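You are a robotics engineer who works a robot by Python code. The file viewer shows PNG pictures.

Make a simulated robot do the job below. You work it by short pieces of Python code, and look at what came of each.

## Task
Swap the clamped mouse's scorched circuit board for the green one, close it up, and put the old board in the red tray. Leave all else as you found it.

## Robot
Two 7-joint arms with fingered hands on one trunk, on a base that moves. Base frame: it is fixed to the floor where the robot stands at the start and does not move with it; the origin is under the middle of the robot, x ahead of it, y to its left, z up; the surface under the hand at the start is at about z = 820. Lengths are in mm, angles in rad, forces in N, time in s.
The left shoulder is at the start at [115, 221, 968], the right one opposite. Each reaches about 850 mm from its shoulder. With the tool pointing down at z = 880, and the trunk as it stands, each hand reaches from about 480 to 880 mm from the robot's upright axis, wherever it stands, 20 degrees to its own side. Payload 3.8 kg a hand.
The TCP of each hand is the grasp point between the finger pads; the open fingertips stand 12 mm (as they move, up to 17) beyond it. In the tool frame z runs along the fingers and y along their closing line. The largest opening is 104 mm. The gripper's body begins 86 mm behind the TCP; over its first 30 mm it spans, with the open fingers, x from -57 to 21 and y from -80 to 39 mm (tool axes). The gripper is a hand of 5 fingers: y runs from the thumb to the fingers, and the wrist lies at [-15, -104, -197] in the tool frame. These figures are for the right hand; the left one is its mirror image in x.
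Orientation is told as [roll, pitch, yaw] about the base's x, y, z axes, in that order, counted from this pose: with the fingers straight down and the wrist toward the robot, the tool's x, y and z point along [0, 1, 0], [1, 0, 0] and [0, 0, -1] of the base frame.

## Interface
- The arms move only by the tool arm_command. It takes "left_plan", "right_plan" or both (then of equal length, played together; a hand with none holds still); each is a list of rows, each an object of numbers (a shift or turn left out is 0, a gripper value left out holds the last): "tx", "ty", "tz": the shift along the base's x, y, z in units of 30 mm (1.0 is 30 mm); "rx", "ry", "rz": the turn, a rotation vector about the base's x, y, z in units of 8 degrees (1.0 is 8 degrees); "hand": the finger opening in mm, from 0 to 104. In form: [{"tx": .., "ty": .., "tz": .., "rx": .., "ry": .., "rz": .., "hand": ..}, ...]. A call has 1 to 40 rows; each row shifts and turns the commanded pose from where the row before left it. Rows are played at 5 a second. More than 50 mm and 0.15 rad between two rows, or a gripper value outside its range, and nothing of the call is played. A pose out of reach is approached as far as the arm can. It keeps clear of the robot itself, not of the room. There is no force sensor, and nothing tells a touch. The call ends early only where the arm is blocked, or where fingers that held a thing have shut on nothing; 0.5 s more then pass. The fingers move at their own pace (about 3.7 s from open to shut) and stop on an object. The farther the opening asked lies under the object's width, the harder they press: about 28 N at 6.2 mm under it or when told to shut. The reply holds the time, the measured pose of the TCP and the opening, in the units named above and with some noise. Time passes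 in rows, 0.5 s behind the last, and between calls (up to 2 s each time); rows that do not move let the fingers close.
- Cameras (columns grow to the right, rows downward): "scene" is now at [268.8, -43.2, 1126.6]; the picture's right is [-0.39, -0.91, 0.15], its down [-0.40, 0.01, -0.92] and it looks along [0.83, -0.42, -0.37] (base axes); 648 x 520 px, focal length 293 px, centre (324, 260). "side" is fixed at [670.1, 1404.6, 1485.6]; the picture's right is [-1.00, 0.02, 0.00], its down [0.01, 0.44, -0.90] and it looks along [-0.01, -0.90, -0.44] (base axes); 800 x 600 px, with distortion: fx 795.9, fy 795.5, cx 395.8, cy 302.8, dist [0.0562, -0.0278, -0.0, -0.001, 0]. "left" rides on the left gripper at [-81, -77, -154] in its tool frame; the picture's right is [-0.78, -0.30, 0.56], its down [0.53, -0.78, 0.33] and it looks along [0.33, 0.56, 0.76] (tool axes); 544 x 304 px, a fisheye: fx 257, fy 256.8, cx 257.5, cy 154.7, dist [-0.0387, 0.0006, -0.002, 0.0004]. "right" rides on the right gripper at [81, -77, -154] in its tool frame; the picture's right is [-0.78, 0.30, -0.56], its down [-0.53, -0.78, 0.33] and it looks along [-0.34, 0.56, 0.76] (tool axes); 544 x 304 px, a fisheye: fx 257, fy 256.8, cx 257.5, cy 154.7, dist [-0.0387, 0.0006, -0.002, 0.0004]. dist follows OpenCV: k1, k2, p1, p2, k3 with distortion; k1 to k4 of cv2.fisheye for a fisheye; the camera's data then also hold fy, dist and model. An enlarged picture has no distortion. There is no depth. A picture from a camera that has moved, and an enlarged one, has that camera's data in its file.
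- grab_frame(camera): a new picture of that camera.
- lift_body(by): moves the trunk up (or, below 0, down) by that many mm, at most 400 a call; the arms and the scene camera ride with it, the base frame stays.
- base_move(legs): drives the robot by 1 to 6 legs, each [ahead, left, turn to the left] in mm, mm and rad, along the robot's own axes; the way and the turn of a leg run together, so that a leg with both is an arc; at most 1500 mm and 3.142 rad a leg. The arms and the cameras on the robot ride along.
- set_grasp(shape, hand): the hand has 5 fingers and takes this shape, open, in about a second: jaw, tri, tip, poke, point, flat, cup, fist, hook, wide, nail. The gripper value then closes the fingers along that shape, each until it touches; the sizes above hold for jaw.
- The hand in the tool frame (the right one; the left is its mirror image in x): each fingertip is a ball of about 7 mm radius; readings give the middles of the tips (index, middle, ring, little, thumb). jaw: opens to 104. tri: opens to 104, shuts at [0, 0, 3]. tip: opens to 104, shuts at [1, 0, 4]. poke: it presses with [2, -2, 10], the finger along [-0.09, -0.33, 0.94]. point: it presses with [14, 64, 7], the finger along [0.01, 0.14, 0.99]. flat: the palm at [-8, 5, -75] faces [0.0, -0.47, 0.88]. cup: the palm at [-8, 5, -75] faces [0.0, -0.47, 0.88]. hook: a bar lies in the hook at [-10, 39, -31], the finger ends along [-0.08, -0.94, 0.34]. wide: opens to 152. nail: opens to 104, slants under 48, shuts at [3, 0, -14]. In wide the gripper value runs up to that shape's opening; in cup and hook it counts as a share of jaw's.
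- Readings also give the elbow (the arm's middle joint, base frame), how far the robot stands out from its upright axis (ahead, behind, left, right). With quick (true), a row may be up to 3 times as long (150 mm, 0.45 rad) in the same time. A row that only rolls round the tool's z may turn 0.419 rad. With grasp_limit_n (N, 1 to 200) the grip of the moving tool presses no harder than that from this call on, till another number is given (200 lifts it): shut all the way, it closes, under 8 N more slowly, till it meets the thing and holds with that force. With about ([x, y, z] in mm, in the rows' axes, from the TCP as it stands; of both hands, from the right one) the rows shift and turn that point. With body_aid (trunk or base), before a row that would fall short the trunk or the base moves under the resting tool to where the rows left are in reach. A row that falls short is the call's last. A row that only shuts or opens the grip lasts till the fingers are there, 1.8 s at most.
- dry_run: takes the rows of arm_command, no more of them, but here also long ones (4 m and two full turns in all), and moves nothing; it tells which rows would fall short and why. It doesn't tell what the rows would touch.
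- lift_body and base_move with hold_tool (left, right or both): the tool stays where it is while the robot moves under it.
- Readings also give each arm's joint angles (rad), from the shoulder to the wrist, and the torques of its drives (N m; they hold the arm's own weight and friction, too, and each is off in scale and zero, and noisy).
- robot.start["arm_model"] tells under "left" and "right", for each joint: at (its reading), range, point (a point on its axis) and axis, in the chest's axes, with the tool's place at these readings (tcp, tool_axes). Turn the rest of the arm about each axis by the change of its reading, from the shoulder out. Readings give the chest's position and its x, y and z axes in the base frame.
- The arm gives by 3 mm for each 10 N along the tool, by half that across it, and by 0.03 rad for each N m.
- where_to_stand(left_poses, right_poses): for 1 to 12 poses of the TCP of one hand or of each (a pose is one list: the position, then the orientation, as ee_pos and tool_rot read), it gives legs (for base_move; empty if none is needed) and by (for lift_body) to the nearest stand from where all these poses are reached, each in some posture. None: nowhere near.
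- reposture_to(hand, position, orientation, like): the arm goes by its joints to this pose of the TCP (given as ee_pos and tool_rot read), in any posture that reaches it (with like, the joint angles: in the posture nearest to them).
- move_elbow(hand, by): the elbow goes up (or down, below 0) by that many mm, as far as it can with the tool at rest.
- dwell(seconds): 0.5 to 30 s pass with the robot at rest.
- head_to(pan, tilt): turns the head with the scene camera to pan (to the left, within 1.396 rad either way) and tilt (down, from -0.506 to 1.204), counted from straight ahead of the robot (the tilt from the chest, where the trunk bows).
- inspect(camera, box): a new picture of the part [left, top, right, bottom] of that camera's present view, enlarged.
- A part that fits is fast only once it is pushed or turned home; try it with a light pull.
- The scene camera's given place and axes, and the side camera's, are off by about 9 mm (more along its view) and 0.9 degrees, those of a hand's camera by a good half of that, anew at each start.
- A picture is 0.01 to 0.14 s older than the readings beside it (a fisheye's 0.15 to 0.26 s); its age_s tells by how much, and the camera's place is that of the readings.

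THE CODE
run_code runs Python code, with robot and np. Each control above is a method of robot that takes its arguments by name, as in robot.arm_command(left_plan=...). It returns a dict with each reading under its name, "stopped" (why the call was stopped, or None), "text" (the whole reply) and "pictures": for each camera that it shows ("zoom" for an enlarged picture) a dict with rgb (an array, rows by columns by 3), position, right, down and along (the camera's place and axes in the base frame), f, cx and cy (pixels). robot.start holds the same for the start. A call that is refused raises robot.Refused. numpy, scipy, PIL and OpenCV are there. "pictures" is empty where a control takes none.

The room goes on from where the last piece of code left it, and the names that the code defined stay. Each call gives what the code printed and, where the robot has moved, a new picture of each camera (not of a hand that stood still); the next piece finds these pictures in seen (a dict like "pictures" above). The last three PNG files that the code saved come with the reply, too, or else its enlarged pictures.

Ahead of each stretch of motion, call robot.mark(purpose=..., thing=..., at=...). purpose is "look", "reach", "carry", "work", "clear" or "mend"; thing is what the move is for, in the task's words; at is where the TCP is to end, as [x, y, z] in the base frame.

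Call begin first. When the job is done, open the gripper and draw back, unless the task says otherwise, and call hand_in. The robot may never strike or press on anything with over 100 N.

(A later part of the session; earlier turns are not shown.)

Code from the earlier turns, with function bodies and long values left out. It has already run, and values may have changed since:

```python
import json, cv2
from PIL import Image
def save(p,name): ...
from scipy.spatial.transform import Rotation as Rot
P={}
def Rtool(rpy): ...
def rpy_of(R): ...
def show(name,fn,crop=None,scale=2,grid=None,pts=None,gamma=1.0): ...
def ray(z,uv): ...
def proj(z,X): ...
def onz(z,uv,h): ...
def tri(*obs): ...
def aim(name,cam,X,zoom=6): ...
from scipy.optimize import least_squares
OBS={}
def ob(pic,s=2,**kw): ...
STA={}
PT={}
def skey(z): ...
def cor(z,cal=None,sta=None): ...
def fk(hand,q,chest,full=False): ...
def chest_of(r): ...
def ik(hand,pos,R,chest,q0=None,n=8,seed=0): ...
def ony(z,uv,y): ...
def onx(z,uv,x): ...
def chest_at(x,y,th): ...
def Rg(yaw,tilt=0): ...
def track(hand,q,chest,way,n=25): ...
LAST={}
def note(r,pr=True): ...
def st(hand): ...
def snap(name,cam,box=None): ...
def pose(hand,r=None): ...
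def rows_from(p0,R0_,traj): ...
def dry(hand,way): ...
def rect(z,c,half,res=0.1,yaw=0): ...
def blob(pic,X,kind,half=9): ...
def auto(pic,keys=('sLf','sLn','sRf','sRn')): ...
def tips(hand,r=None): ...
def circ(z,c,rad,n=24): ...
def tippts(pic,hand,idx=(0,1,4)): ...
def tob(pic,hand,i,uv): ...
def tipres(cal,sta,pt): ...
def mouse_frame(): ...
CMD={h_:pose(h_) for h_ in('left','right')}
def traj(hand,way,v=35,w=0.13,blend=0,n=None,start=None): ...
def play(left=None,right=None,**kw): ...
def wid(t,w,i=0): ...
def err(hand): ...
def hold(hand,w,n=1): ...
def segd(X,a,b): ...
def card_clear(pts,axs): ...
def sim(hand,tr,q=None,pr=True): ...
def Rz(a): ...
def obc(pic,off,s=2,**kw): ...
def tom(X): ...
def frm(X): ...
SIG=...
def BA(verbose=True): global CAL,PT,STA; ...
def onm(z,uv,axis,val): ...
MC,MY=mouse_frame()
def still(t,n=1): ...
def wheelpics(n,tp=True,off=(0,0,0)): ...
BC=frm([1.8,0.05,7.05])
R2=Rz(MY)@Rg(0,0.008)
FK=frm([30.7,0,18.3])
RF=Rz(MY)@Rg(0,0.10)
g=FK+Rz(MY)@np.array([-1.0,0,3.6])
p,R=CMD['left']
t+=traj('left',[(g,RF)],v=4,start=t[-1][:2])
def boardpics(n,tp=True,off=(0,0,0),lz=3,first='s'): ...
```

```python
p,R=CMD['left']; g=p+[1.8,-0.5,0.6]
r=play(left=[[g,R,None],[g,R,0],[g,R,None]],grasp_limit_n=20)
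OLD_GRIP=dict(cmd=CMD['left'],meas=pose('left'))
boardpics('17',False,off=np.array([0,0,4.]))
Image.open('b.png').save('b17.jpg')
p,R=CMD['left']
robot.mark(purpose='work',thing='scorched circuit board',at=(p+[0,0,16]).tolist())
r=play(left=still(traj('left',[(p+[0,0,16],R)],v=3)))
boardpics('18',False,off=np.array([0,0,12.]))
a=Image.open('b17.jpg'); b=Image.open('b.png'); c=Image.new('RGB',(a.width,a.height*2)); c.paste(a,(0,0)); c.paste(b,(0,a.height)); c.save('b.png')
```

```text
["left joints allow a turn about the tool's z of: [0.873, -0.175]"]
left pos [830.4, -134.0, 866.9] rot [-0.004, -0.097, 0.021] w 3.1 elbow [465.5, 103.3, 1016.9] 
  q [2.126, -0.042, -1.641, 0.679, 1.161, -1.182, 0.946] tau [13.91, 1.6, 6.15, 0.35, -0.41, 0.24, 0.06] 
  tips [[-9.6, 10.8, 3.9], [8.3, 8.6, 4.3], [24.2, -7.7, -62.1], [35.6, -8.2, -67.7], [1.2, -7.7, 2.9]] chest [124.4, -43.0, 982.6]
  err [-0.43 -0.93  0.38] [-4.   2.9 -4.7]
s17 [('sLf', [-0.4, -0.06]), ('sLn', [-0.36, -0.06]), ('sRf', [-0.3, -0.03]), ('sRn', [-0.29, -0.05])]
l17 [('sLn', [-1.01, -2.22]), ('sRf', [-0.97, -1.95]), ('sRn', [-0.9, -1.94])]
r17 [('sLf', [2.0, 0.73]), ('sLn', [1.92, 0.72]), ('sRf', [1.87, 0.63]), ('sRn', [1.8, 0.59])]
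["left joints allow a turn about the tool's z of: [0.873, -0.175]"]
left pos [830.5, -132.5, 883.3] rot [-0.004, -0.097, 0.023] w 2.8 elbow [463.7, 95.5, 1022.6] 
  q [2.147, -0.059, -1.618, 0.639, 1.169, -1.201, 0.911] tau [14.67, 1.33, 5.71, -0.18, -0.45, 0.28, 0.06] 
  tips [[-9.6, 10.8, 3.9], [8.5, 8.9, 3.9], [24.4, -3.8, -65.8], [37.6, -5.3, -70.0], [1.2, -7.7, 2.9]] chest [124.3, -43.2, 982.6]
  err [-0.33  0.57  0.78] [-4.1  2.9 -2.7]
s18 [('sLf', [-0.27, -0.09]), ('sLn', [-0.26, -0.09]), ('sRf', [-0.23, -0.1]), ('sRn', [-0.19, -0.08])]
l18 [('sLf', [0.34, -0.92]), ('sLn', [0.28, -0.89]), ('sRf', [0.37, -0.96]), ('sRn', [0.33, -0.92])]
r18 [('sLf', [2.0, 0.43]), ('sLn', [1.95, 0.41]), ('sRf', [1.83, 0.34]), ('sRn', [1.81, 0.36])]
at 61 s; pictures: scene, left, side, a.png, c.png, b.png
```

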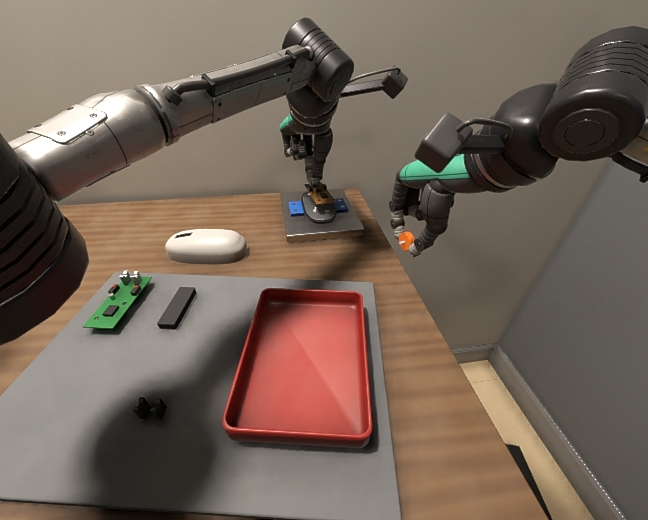

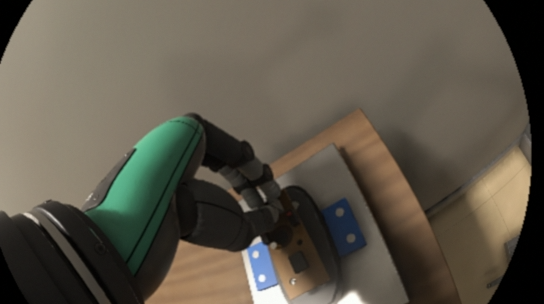

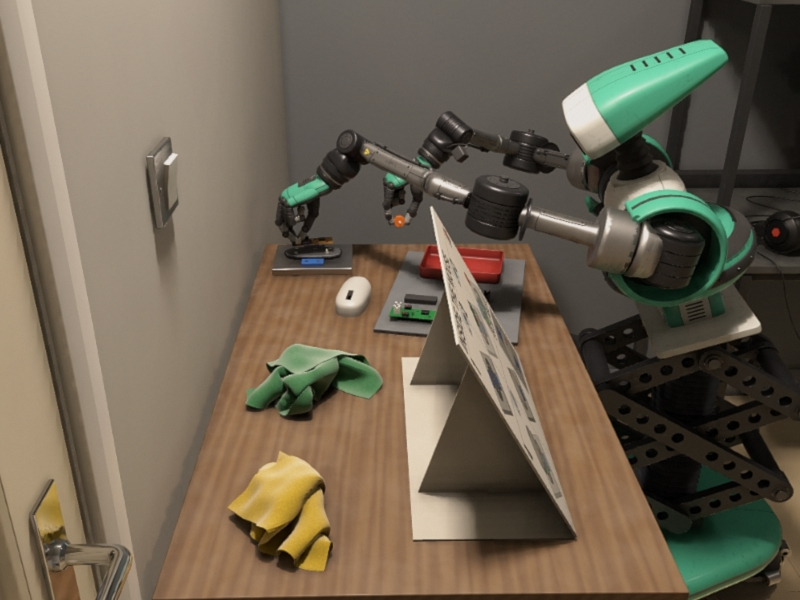

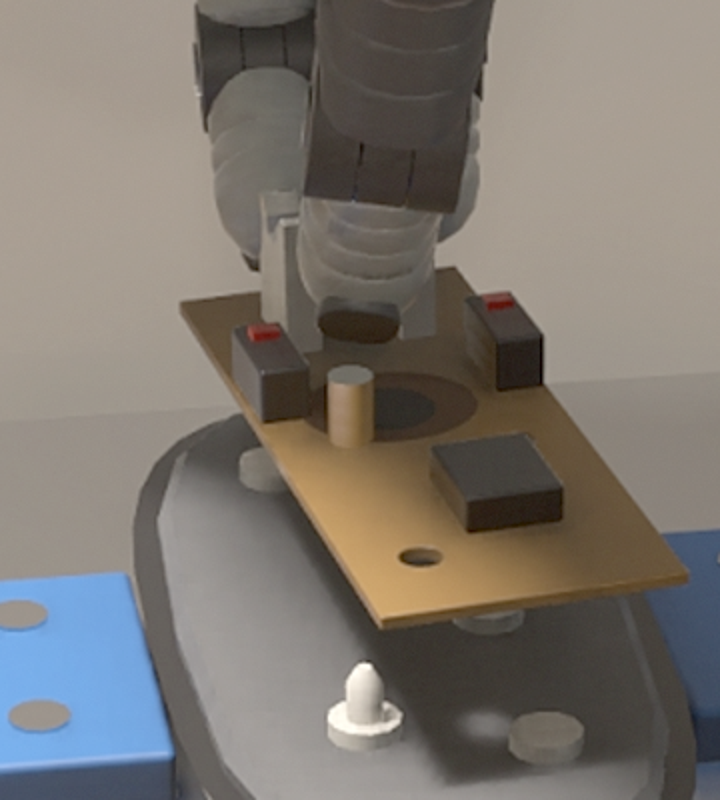

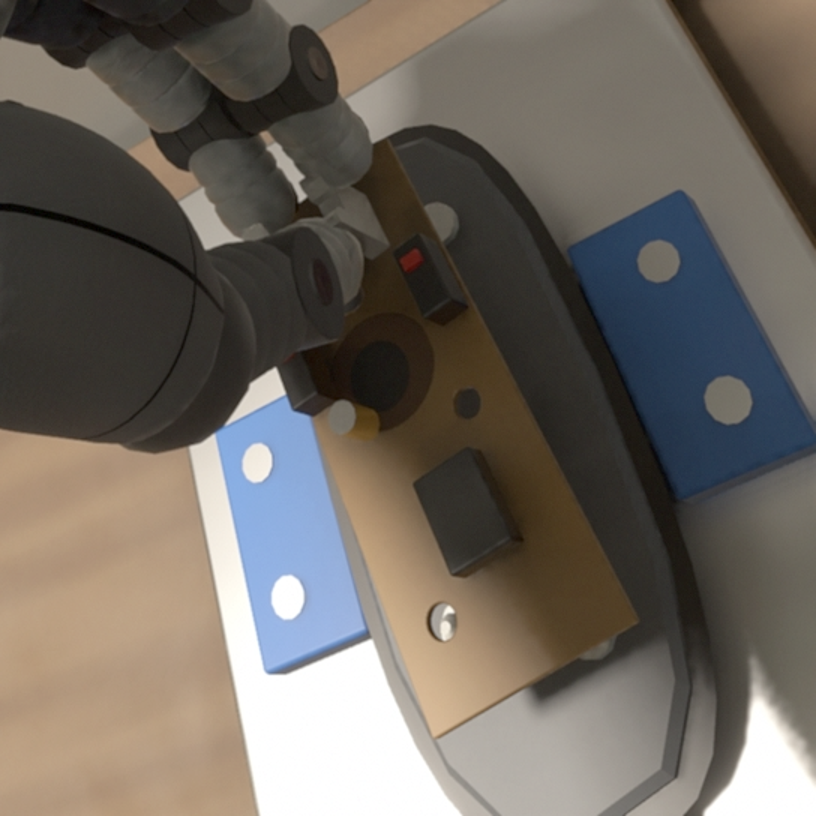

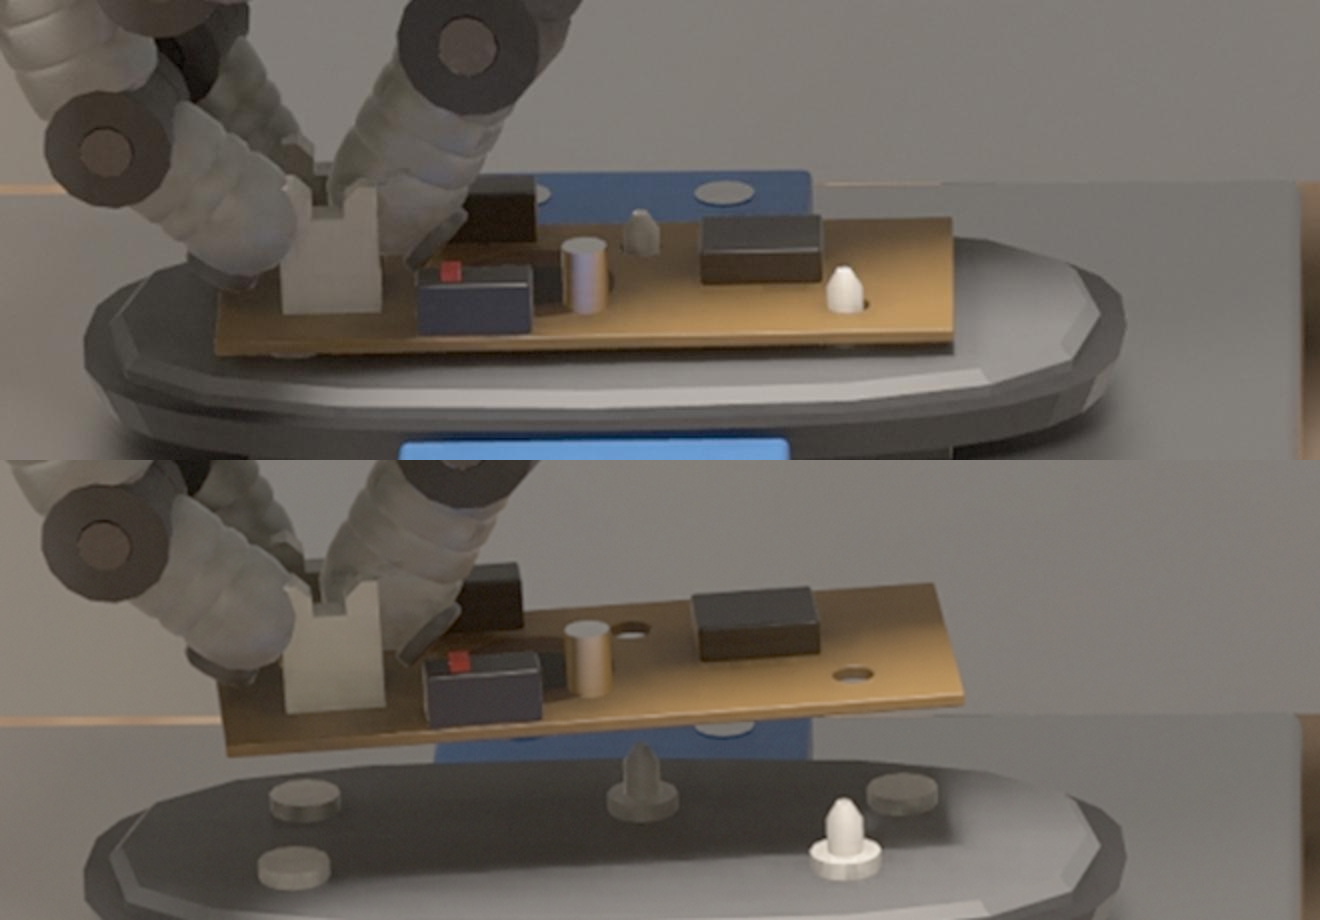

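```python
BM=dict(RL=(-41.95,16.9,0),RR=(-41.95,-16.9,0),FL=(41.95,16.9,0),FR=(41.95,-16.9,0),A=(-29.95,9,0),B=(-6.0,-9,0),redL=(15,13.65,7.6),redR=(15,-13.65,7.6),cap=(0.05,8.1,7.45))
def fixcam(*pics):
    key=skey(P[pics[0]]); o=[(p,k,v) for (p,k),v in OBS.items() if p in pics]
    def f(x): return np.concatenate([(proj(cor(p,sta={key:x}),PT[k])-v)/0.5 for p,k,v in o]+[x/SIG[key[0]]])
    STA[key]=least_squares(f,np.zeros(6)).x
def fitpose(model,obs,p0,R0_):
    def f(x):
        R=cv2.Rodrigues(x[3:]*1e-2)[0]@R0_
        return np.concatenate([proj(cor(pic),x[:3]+R@np.array(model[k]))-uv for pic,k,uv in obs])
    s=least_squares(f,np.r_[p0,0,0,0],loss='soft_l1'); R=cv2.Rodrigues(s.x[3:]*1e-2)[0]@R0_
    print('fit rms %.2f max %.2f'%(np.sqrt((s.fun**2).mean()),np.abs(s.fun).max()),'pos',s.x[:3],'rpy deg',Rot.from_matrix(R).as_euler('xyz',degrees=True))
    return s.x[:3],R
def O(pic,s,off=(0,0),**kw): return [(pic,k,np.array(v,float)/s+off) for k,v in kw.items()]
fixcam('s18'); fixcam('l18')
bp,bR=fitpose(BM,O('s18',2,(144,60),RL=(381,619),RR=(689,574),FL=(179,302),FR=(456,267),A=(420,556),redL=(263,329),redR=(498,298),cap=(350,375))+O('l18',1.5,RL=(435,738),RR=(637,621),FR=(388,140),A=(443,621),B=(467,403),redR=(410,259),cap=(342,417))+O('d18',2,(60,170-230),FL=(227,747),RL=(963,695),RR=(934,584),A=(853,674),B=(631,629),redL=(458,657),cap=(587,629)),BC+[0,0,16],Rz(MY))
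cp,cR=CMD['left']; rel_p=cR.T@(bp-cp); rel_R=cR.T@bR
KC=np.mean([PT[k] for k in('kFL','kFR','kNL','kNR')],0); v=PT['kFL']+PT['kFR']-PT['kNL']-PT['kNR']; KY=np.arctan2(v[1],v[0]); print(KC,KY)
Rk=Rz(KY)@rel_R.T; pk=KC+[0,0,1.8]-Rk@rel_p; print(pk,rpy_of(Rk))
t=traj('left',[(cp+[-40,15,14],cR),(pk+[25,-35,42],Rk),(pk+[0,0,18],Rk),(pk+[0,0,1],Rk)],v=[25,35,25,8],blend=0.6); q=sim('left',t)
gv=PT['gFL']+PT['gFR']-PT['gRL']-PT['gRR']; GY=np.arctan2(gv[1],gv[0]); GC=np.mean([PT[k] for k in('gFL','gFR','gRL','gRR')],0); print(GC,GY)
t2=traj('left',[(pk+[0,0,25],None),(GC+Rz(GY)@[29,0,40],Rz(GY)@Rg(0,.1)),(GC+Rz(GY)@[29,0,15],None)],start=t[-1][:2]); sim('left',t2,q)
```

```text
fit rms 0.85 max 2.76 pos [ 800.91 -135.55  868.32] rpy deg [-0.32  0.83  8.69]
[587.4   65.9  837.56] -0.20120198701676711
[616.11  57.85 853.97] [ 0.01 -0.11 -0.33]
left 14 rows; err 0.0 card clearance min 16 end 60 elbow [ 359.  406. 1005.] q [ 2.2   1.13 -1.61  2.22  1.16 -1.19  0.97]
[603.58 134.22 839.43] -0.20196305219794222
left 6 rows; err 0.0 card clearance min 41 end 41 elbow [321. 431. 995.] q [ 2.2   1.28 -1.61  2.19  1.18 -1.2   0.9 ]
at 61 s; pictures: none, as the robot has not moved
```

```python
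robot.mark(purpose='carry',thing='scorched circuit board',at=pk.tolist())
r=note(robot.move_elbow(hand='left',by=35)); st('left'); print(pose('left')[0]-CMD['left'][0])
t=traj('left',[(cp+[-40,15,16],cR),(pk+[25,-35,42],Rk),(pk+[0,0,18],Rk),(pk+[0,0,1],Rk)],v=[25,35,25,8],blend=0.6); q=sim('left',t)
def minclear(t):
    q=None; cl=[]
    for row in t:
        q=sim('left',[row],q,False); _,_,pts,axs=fk('left',q,chest_of(LAST),True); cl.append(card_clear(pts,axs))
    return min(cl)
assert minclear(t)>30
r=play(left=still(t))
aim('s19','scene',KC+[10,30,5],5); aim('d19','side',KC+[15,30,5],9); aim('l19','left',KC+[0,10,0],2.6)
show('s19','a.png',scale=1.5,gamma=0.7); show('d19','b.png',scale=1.5,gamma=0.7,crop=(100,100,700,450)); show('l19','c.png',scale=1.3,gamma=0.7)
```

```text
left pos [830.5, -134.8, 882.4] rot [-0.004, -0.095, 0.023] w 2.3 elbow [455.5, 88.0, 1058.5] 
  q [2.314, -0.112, -2.107, 0.639, 1.667, -1.047, 0.939] tau [13.35, 3.09, 4.89, -4.13, -0.45, 0.19, -0.09] 
  tips [[-7.5, 8.1, 2.7], [8.7, 8.1, 3.4], [24.4, -3.8, -65.8], [37.6, -5.3, -70.0], [-0.9, -4.1, 2.5]] chest [124.3, -43.1, 982.5]
[-0.33 -1.73 -0.12]
left 14 rows; err 0.0 card clearance min 85 end 85 elbow [ 333.  388. 1102.] q [ 2.88  0.97 -2.34  2.22  1.3  -0.88  1.1 ]
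["left joints allow a turn about the tool's z of: [3.665, -2.443]"]
left pos [616.4, 56.7, 855.1] rot [0.002, -0.109, -0.322] w 0.3 elbow [350.2, 402.8, 1053.7] 
  q [2.543, 1.087, -1.977, 2.218, 1.225, -1.059, 1.04] tau [6.78, -1.91, 8.71, -0.82, -0.2, -0.04, -0.01] 
  tips [[-7.1, 3.2, 1.6], [8.1, 9.4, 6.4], [24.7, -5.5, -59.9], [37.6, -6.7, -65.8], [0.9, -3.2, 1.1]] chest [124.1, -41.8, 984.3]
  err [ 0.29 -1.15  0.13] [-3.6  6.1  5.7]
at 67 s; pictures: scene, left, side, a.png, b.png, c.png
```

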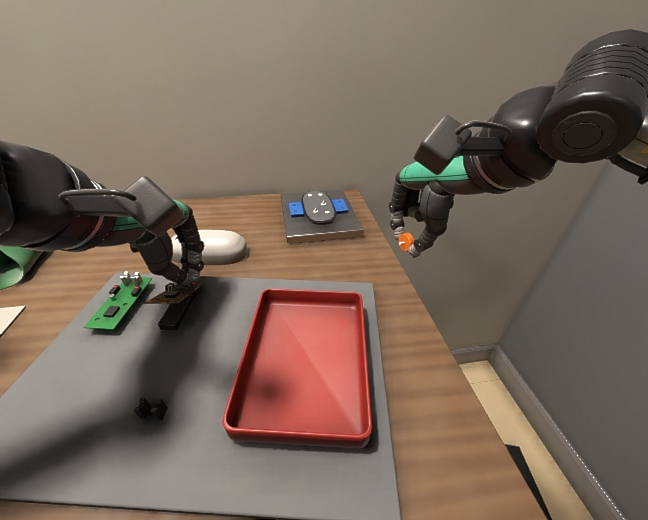

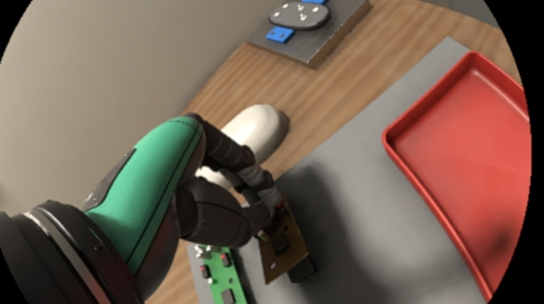

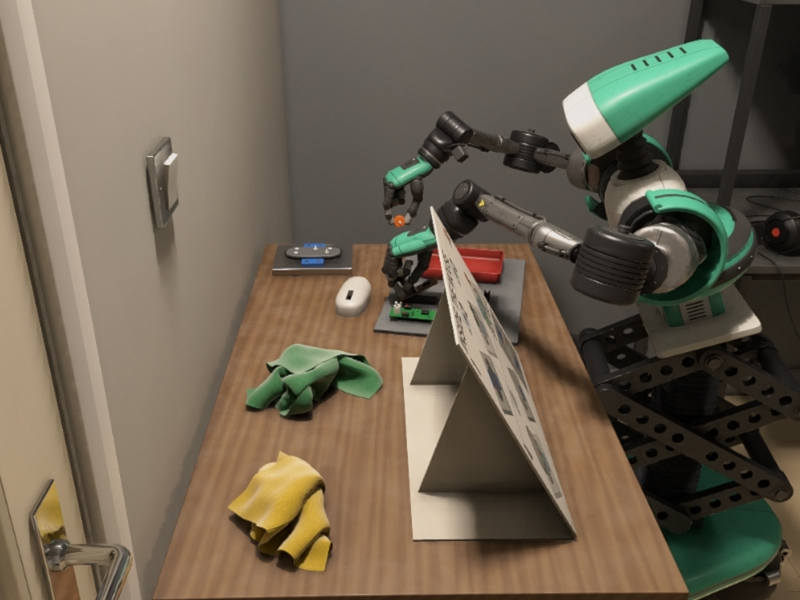

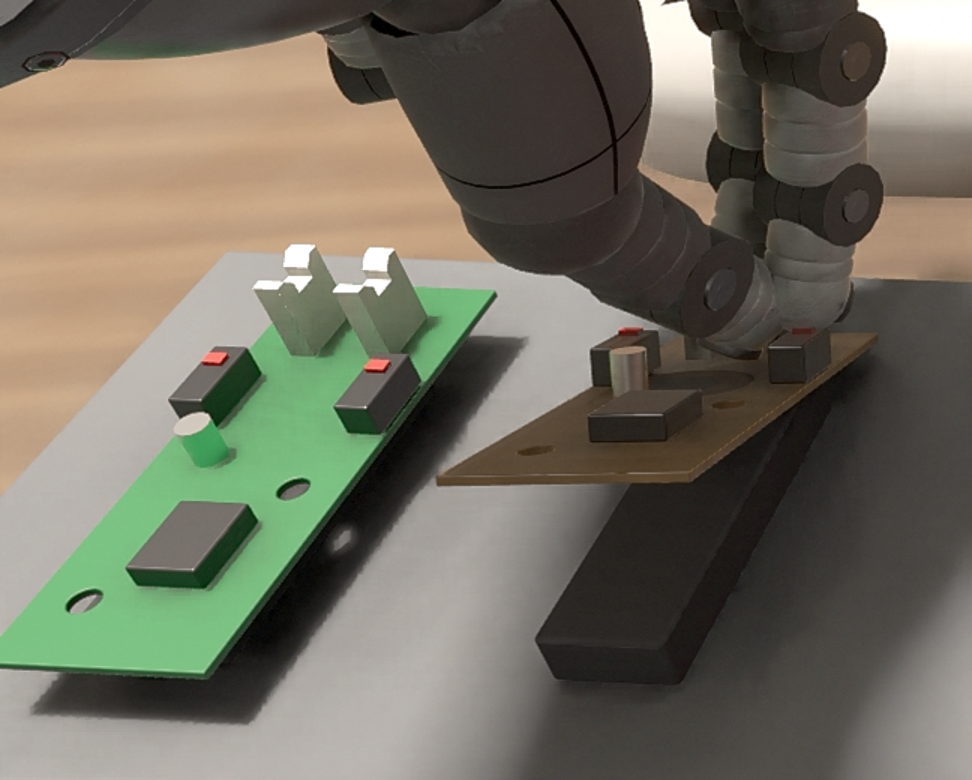

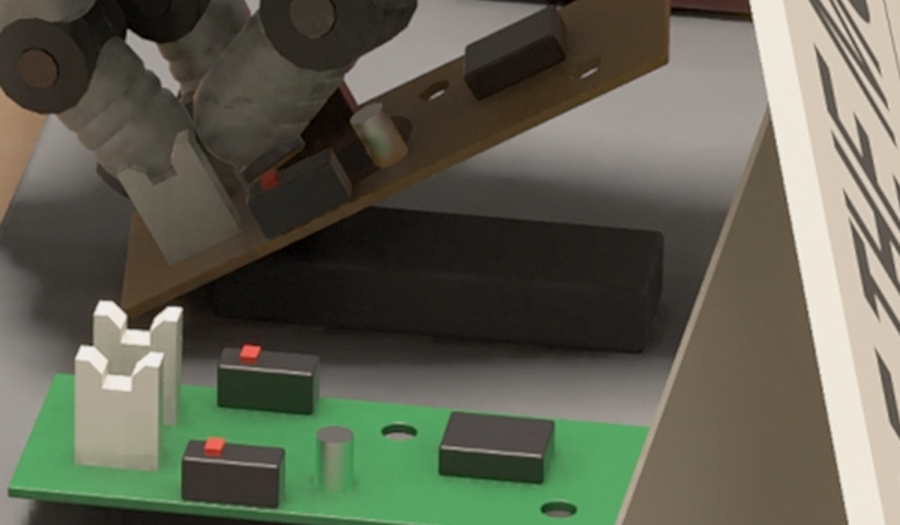

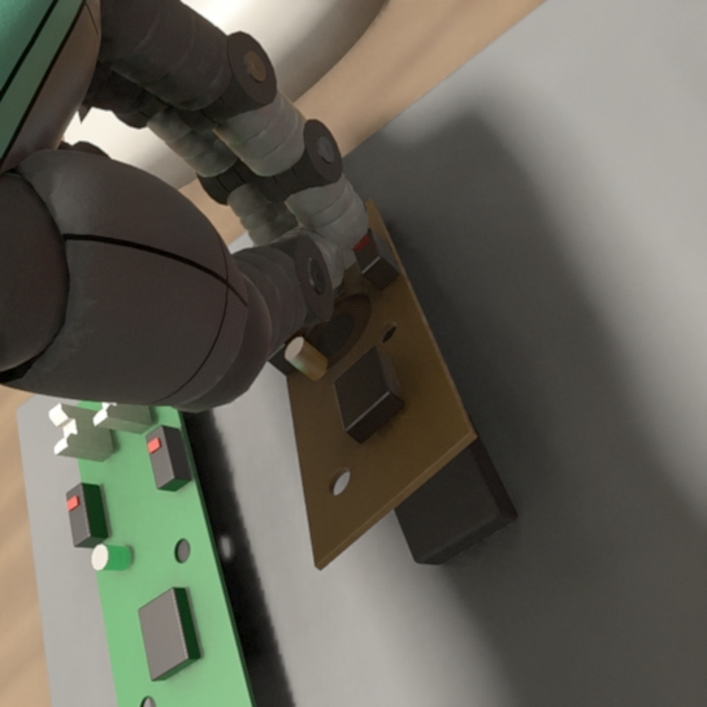

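```python
auto('s19',('gA','gB')); auto('l19',('gB',)); ob('l19',s=1.3,gcap=(100,557),gredL=(73,503),gredR=(153,444)); fixcam('s19'); fixcam('l19')
bp,bR=fitpose(BM,O('s19',1.5,RL=(438,478),RR=(693,473),FR=(879,333),A=(535,450),B=(728,404),redL=(630,329),redR=(802,329),cap=(628,351))+O('l19',1.3,RL=(318,567),RR=(475,433),FR=(371,199),A=(340,482),B=(389,332),cap=(294,350))+O('d19',1.5,(100,100),FL=(122,308),RL=(668,57),A=(586,70),B=(434,91),redL=(266,177),cap=(368,113)),KC+[0,0,16],Rz(KY)@Rot.from_euler('y',0.45).as_matrix())
for k in ['RL','RR','FL','FR']: print(k,Rz(-KY)@(bp+bR@BM[k]-KC))
print('block',onz(cor('s19'),np.array((536,638))/1.5,KC[2])-PT['kNL'],onz(cor('s19'),np.array((668,645))/1.5,KC[2])-PT['kNR'])
print([bR.T@(x-bp) for x in tips('left')[[0,1,4]]])
cp,cR=CMD['left']; rel_p=cR.T@(bp-cp); rel_R=cR.T@bR
for pit in (0.08,0.15,0.22):
    Rb=Rz(KY)@Rot.from_euler('y',pit).as_matrix(); Rk=Rb@rel_R.T; pk=KC+[0,0,1.8+30*np.sin(pit)]-Rk@rel_p; print(pk,rpy_of(Rk))
    t=traj('left',[(pk,Rk)]); sim('left',t); dry('left',[(pk,Rk)])
```

```text
s19 [('gA', [-0.34, -0.05]), ('gB', [-0.34, -0.04])]
l19 [('gB', [-0.93, -1.09])]
fit rms 1.66 max 4.40 pos [593.82  63.04 853.03] rpy deg [ 2.31 28.91 -2.78]
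RL [-31.67   9.63  36.35]
RR [-27.19 -23.85  35.16]
FL [40.92 20.8  -4.21]
FR [ 45.4  -12.68  -5.4 ]
block [ 0.57 -0.11 -0.01] [ 0.14 -0.64  0.01]
[array([ 20.77, -12.47,  12.91]), array([31.97,  0.42, 13.93]), array([17.34, -3.12, 10.43])]
[606.02  58.44 852.96] [ 0.09 -0.53 -0.5 ]
left 6 rows; err 0.0 card clearance min 72 end 74 elbow [298. 443. 998.] q [ 2.43  1.36 -2.06  2.5   0.49 -0.84  1.24]
every row is in reach
left fingertips at the last pose, as now bent (base frame): [[606.0, 52.0, 852.0], [620.0, 62.0, 854.0], [583.0, 94.0, 904.0], [584.0, 106.0, 909.0], [604.0, 61.0, 851.0]]
[606.74  58.3  853.63] [ 0.07 -0.46 -0.49]
left 5 rows; err 0.0 card clearance min 72 end 74 elbow [ 304.  440. 1005.] q [ 2.46  1.33 -2.04  2.46  0.65 -0.85  1.17]
every row is in reach
left fingertips at the last pose, as now bent (base frame): [[607.0, 52.0, 853.0], [620.0, 61.0, 853.0], [587.0, 93.0, 906.0], [589.0, 105.0, 912.0], [605.0, 61.0, 851.0]]
[607.36  58.17 854.24] [ 0.05 -0.4  -0.48]
left 5 rows; err 0.0 card clearance min 71 end 73 elbow [ 309.  436. 1012.] q [ 2.49  1.3  -2.03  2.43  0.8  -0.86  1.1 ]
every row is in reach
left fingertips at the last pose, as now bent (base frame): [[607.0, 51.0, 853.0], [621.0, 61.0, 853.0], [591.0, 92.0, 908.0], [593.0, 104.0, 914.0], [606.0, 61.0, 852.0]]
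at 67 s; pictures: scene, side
```

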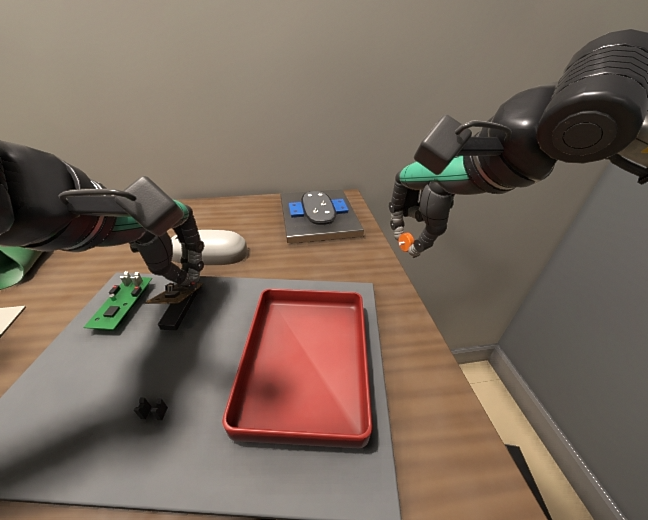

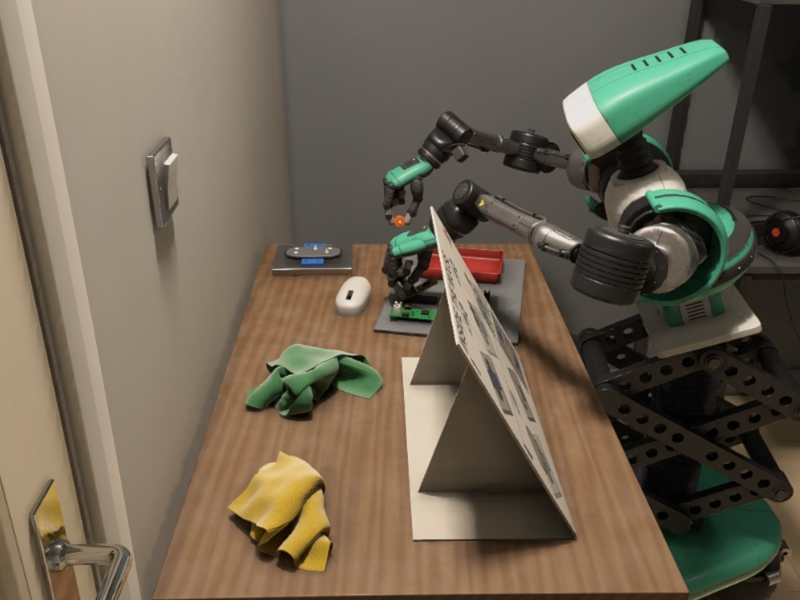

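```python
pit=0.14
Rb=Rz(KY+0.04)@Rot.from_euler('y',pit).as_matrix(); Rk=Rb@rel_R.T; pk=KC+Rz(KY)@[-2,0,2.2+32*np.sin(pit)]-Rk@rel_p
t=traj('left',[(pk,Rk)])
robot.mark(purpose='mend',thing='scorched circuit board',at=pk.tolist())
r=play(left=t+[[pk,Rk,28],[pk,Rk,None]])
aim('s20','scene',KC+[10,30,5],5); aim('d20','side',KC+[15,30,5],9); aim('l20','left',KC+[0,10,0],2.6)
show('s20','a.png',scale=1.5,gamma=0.7); show('d20','b.png',scale=1.5,gamma=0.7,crop=(100,100,700,450)); show('l20','c.png',scale=1.3,gamma=0.7)
```

```text
["left joints allow a turn about the tool's z of: [4.014, -1.745]"]
left pos [605.7, 59.1, 860.3] rot [0.077, -0.479, -0.445] w 31.7 elbow [303.9, 439.5, 1002.8] 
  q [2.445, 1.328, -2.011, 2.485, 0.627, -0.906, 1.208] tau [1.52, -2.65, 1.89, 1.62, 0.91, -0.61, -0.21] 
  tips [[-8.8, 20.6, 4.2], [9.2, 20.5, 3.3], [23.9, -6.8, -55.7], [35.7, -8.0, -61.9], [-1.1, -20.9, 1.9]] chest [123.9, -43.8, 985.0]
  err [ 0.73 -0.39  6.08] [-0.2 -4.9  3.9]
at 70 s; pictures: scene, left, side, a.png, b.png, c.png
```

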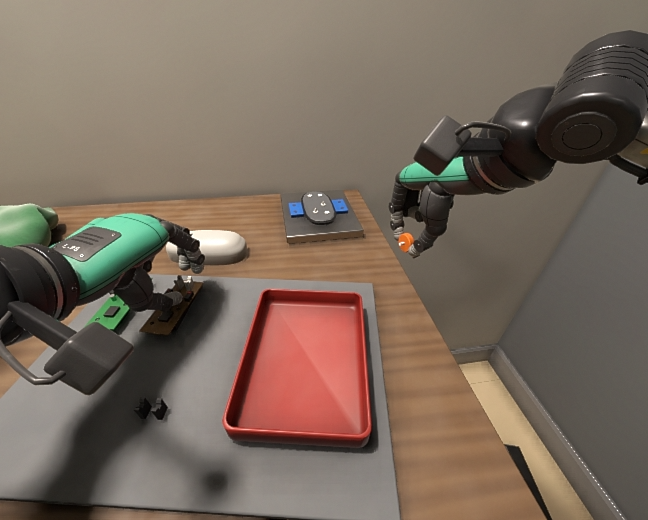

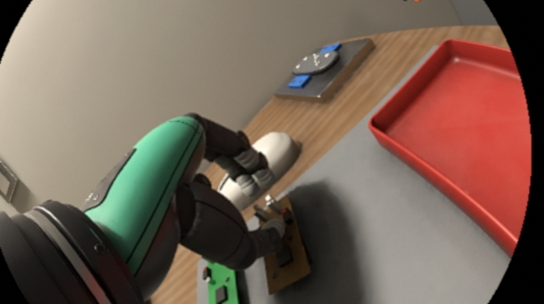

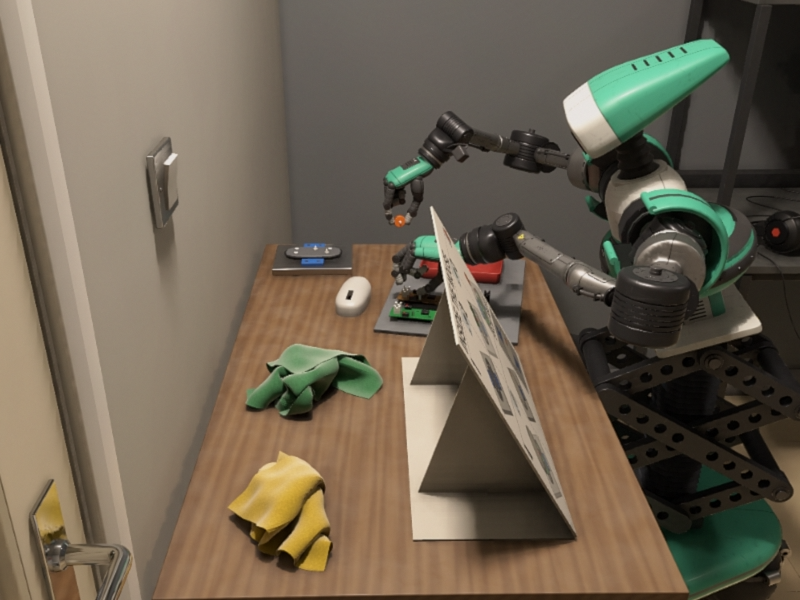

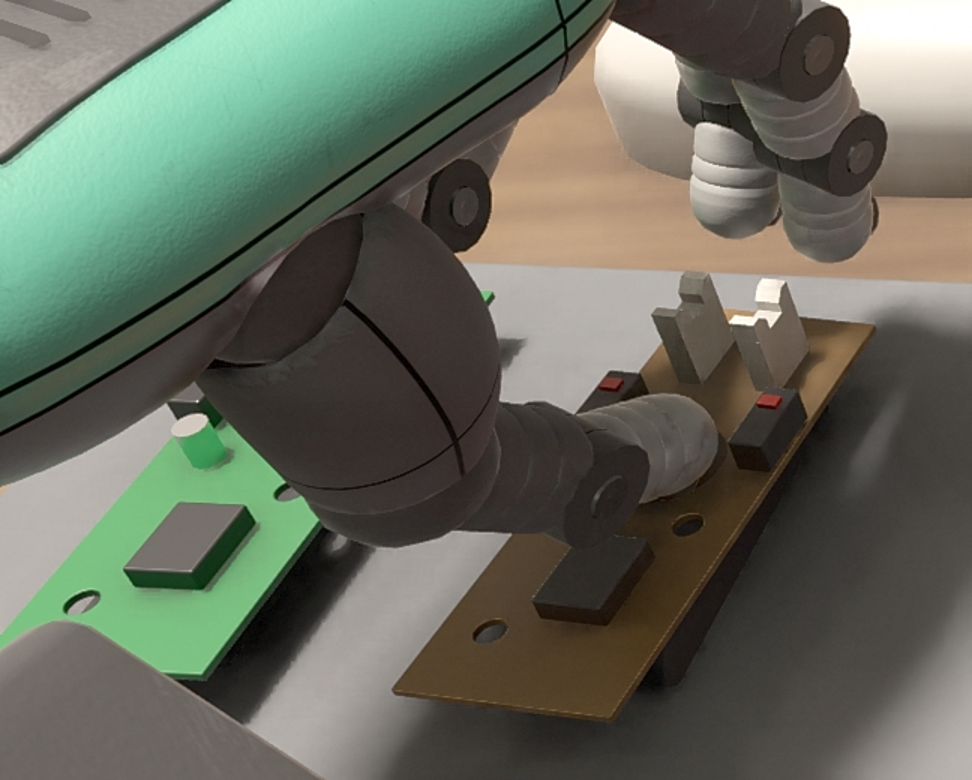

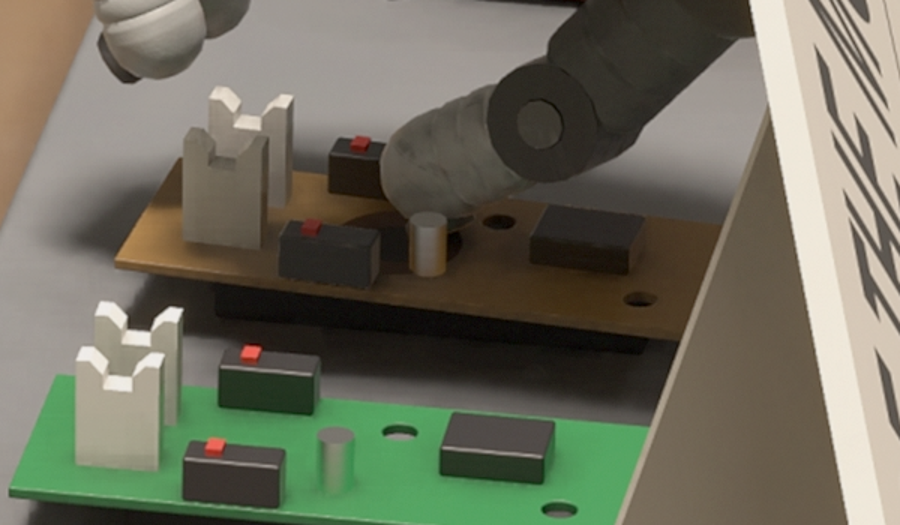

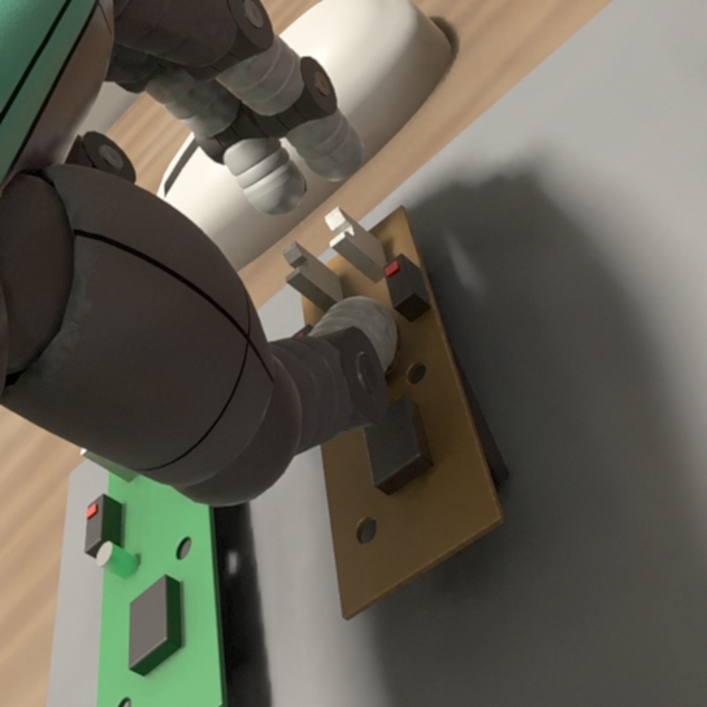

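```python
p,R=CMD['left']; RGb=Rz(GY)@Rg(0,0.008)
g=GC+Rz(GY)@[0.3,0,-0.75+3.8+0.3]
t=traj('left',[(p+[0,0,28],R),(g+[0,0,42],RGb)],v=[18,16],w=0.09,blend=0.6); wid(t,94,2); t=still(t,2)
t+=traj('left',[(g+[0,0,0.5],RGb)],v=10,start=t[-1][:2]); sim('left',t)
robot.mark(purpose='reach',thing='green circuit board',at=g.tolist())
r=play(left=still(t))
def tog(X): return Rz(-GY)@(np.array(X)-GC)
print([tog(x) for x in tips('left')[[0,1,4]]])
aim('s21','scene',GC,5); aim('d21','side',GC+[15,0,5],9); aim('l21','left',GC,2.8)
auto('s21',('gA','gB')); auto('l21',('gA','gB'))
show('s21','a.png',scale=1.5,gamma=0.7,pts=tippts('s21','left')); show('d21','b.png',scale=2,gamma=0.7,crop=(100,150,700,450),pts=tippts('d21','left')); show('l21','c.png',scale=1.5,gamma=0.7,pts=tippts('l21','left'))
```

```text
left 19 rows; err 0.0 card clearance min 42 end 42 elbow [ 307.  434. 1021.] q [ 2.55  1.3  -1.99  2.24  1.3  -1.17  0.91]
["left joints allow a turn about the tool's z of: [3.491, -2.443]"]
left pos [604.4, 133.8, 842.7] rot [-0.003, -0.01, -0.203] w 94.5 elbow [306.3, 434.5, 1021.0] 
  q [2.539, 1.299, -1.97, 2.239, 1.295, -1.176, 0.915] tau [6.0, -2.24, 9.96, -0.01, -0.45, 0.31, 0.02] 
  tips [[-9.0, 53.7, 4.6], [8.2, 53.4, 4.3], [23.9, -6.8, -55.7], [35.7, -8.0, -61.9], [-0.2, -55.6, 3.1]] chest [123.2, -42.3, 984.2]
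  err [ 0.52 -0.36 -0.58] [-3.3 -1.4 -1.1]
[array([54.62, -9.32, -0.76]), array([54.34,  7.88, -0.52]), array([-54.68,  -0.4 ,  -0.38])]
s21 []
l21 [('gB', [-1.17, -0.64])]
at 74 s; pictures: scene, left, side, a.png, b.png, c.png
```

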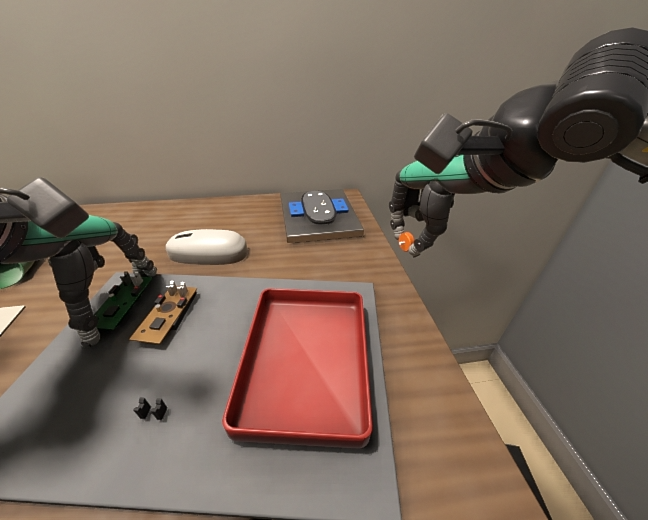

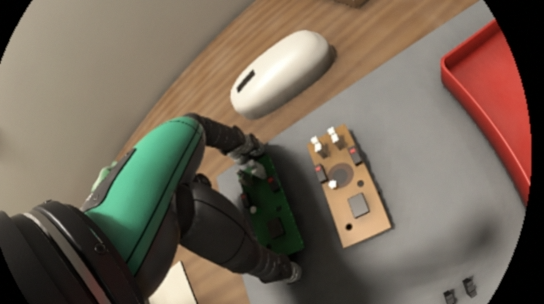

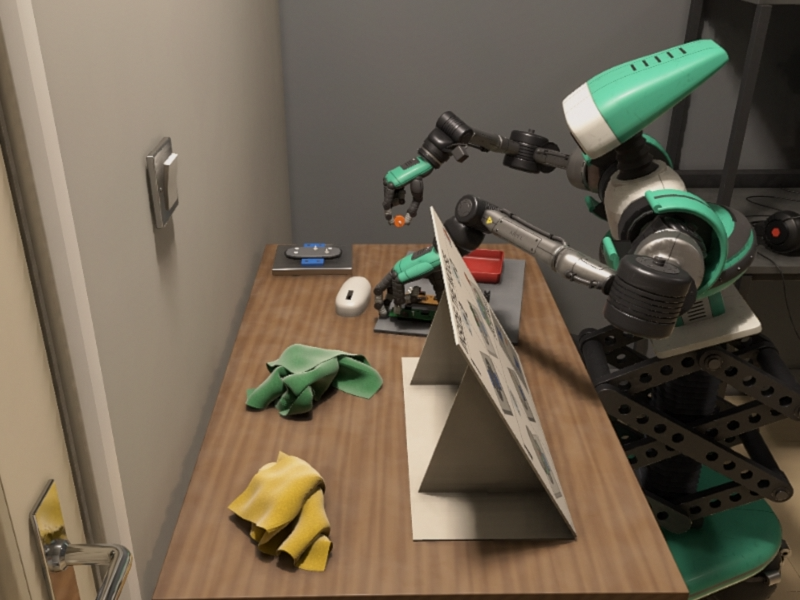

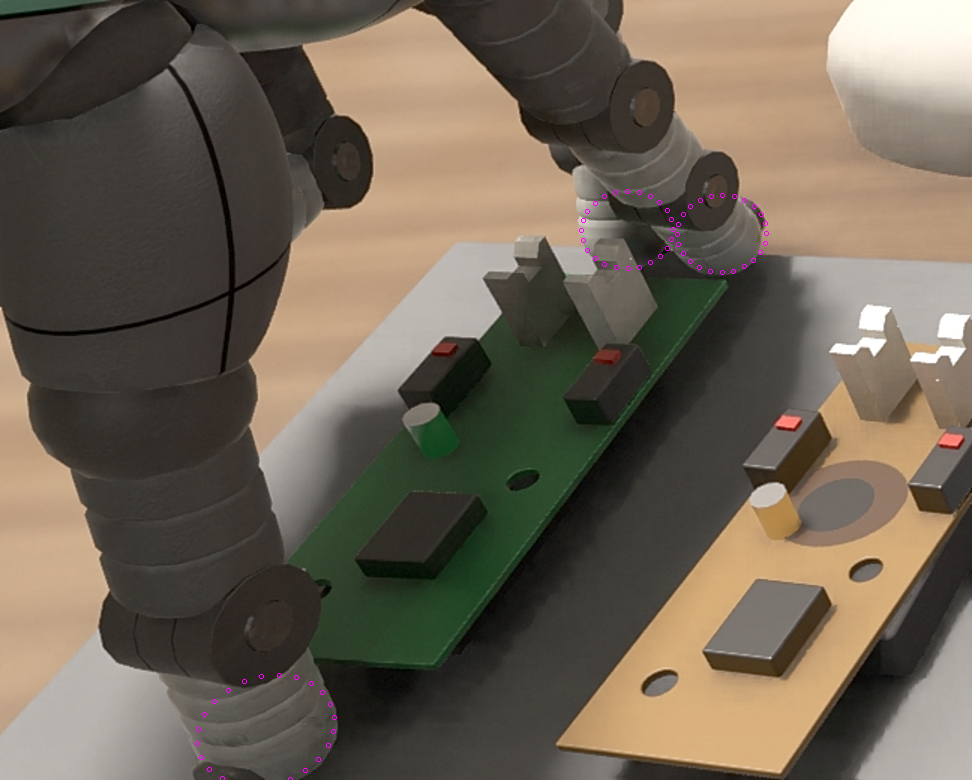

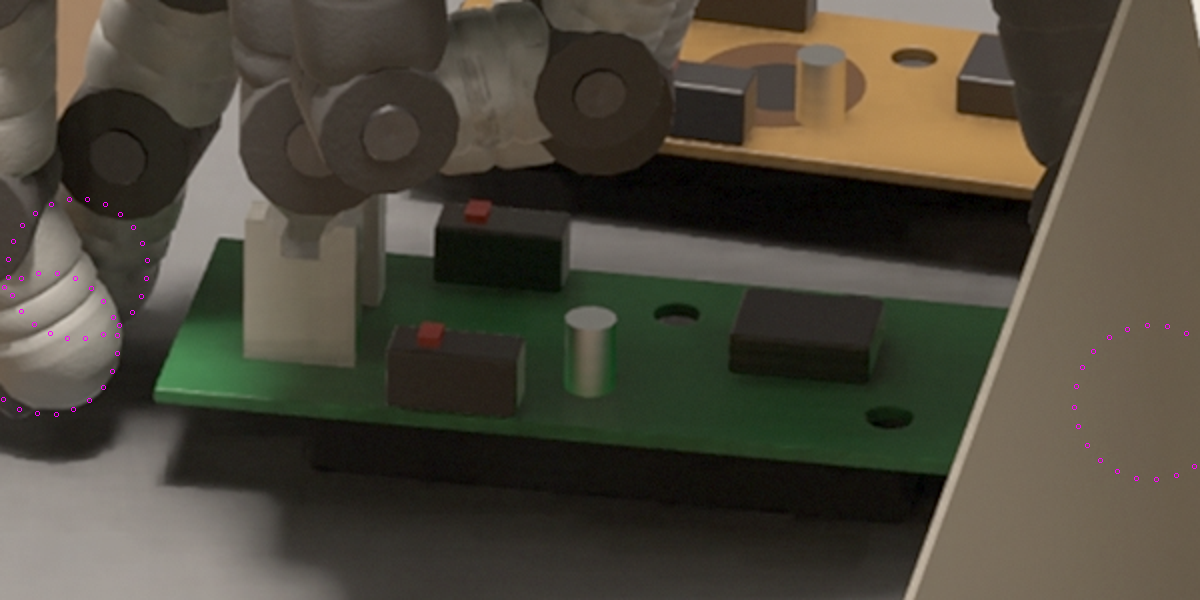

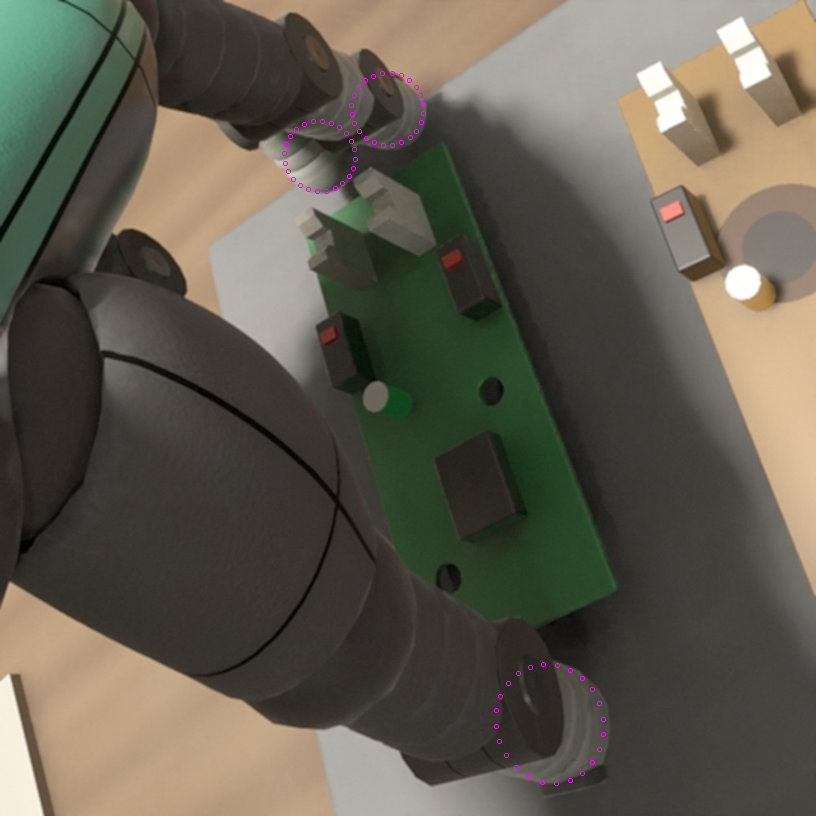

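```python
p,R=CMD['left']; g=p+[0,0.3,-0.5]
r=play(left=[[g,R,None],[g,R,70],[g,R,None]],grasp_limit_n=8)
GREEN_GRIP=dict(cmd=CMD['left'],meas=pose('left'))
snap('l22','left',[190,125,360,295])
robot.mark(purpose='carry',thing='green circuit board',at=(BC+[0,0,8]).tolist())
r=play(left=traj('left',[(g+[0,0,20],R)],v=8))
snap('l23','left',[190,125,360,295]); aim('d23','side',GC+[25,0,22],9); aim('s23','scene',GC+[0,0,20],5)
show('l22','a.png',scale=1.5,gamma=0.7); show('l23','b.png',scale=1.5,gamma=0.7); show('d23','c.png',scale=2,gamma=0.7,crop=(100,150,700,450))
```

```text
["left joints allow a turn about the tool's z of: [3.491, -2.443]"]
left pos [604.7, 133.7, 842.3] rot [-0.003, -0.01, -0.203] w 86.8 elbow [306.3, 434.5, 1021.0] 
  q [2.539, 1.299, -1.97, 2.239, 1.295, -1.175, 0.915] tau [6.41, -2.88, 9.93, -0.08, -0.34, 0.25, -0.01] 
  tips [[-8.1, 49.1, 5.2], [8.3, 47.7, 4.7], [23.8, -8.0, -62.7], [35.8, -8.4, -68.1], [-0.4, -47.1, 3.7]] chest [123.2, -42.3, 984.2]
  err [ 0.82 -0.76 -0.48] [-3.3 -1.4 -1.1]
["left joints allow a turn about the tool's z of: [3.491, -2.443]"]
left pos [603.4, 133.4, 862.1] rot [-0.003, -0.01, -0.203] w 84.8 elbow [308.4, 432.9, 1024.4] 
  q [2.562, 1.292, -1.932, 2.224, 1.347, -1.213, 0.89] tau [6.52, -3.38, 10.28, -1.18, -0.27, 0.25, -0.04] 
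  tips [[-8.1, 49.1, 5.2], [8.3, 47.7, 4.7], [24.8, -3.9, -65.0], [36.6, -6.3, -69.8], [-0.4, -47.1, 3.7]] chest [123.2, -42.3, 984.2]
  err [-0.48 -1.06 -0.68] [-3.3 -1.4 -1.1]
at 77 s; pictures: scene, left, side, a.png, b.png, c.png
```

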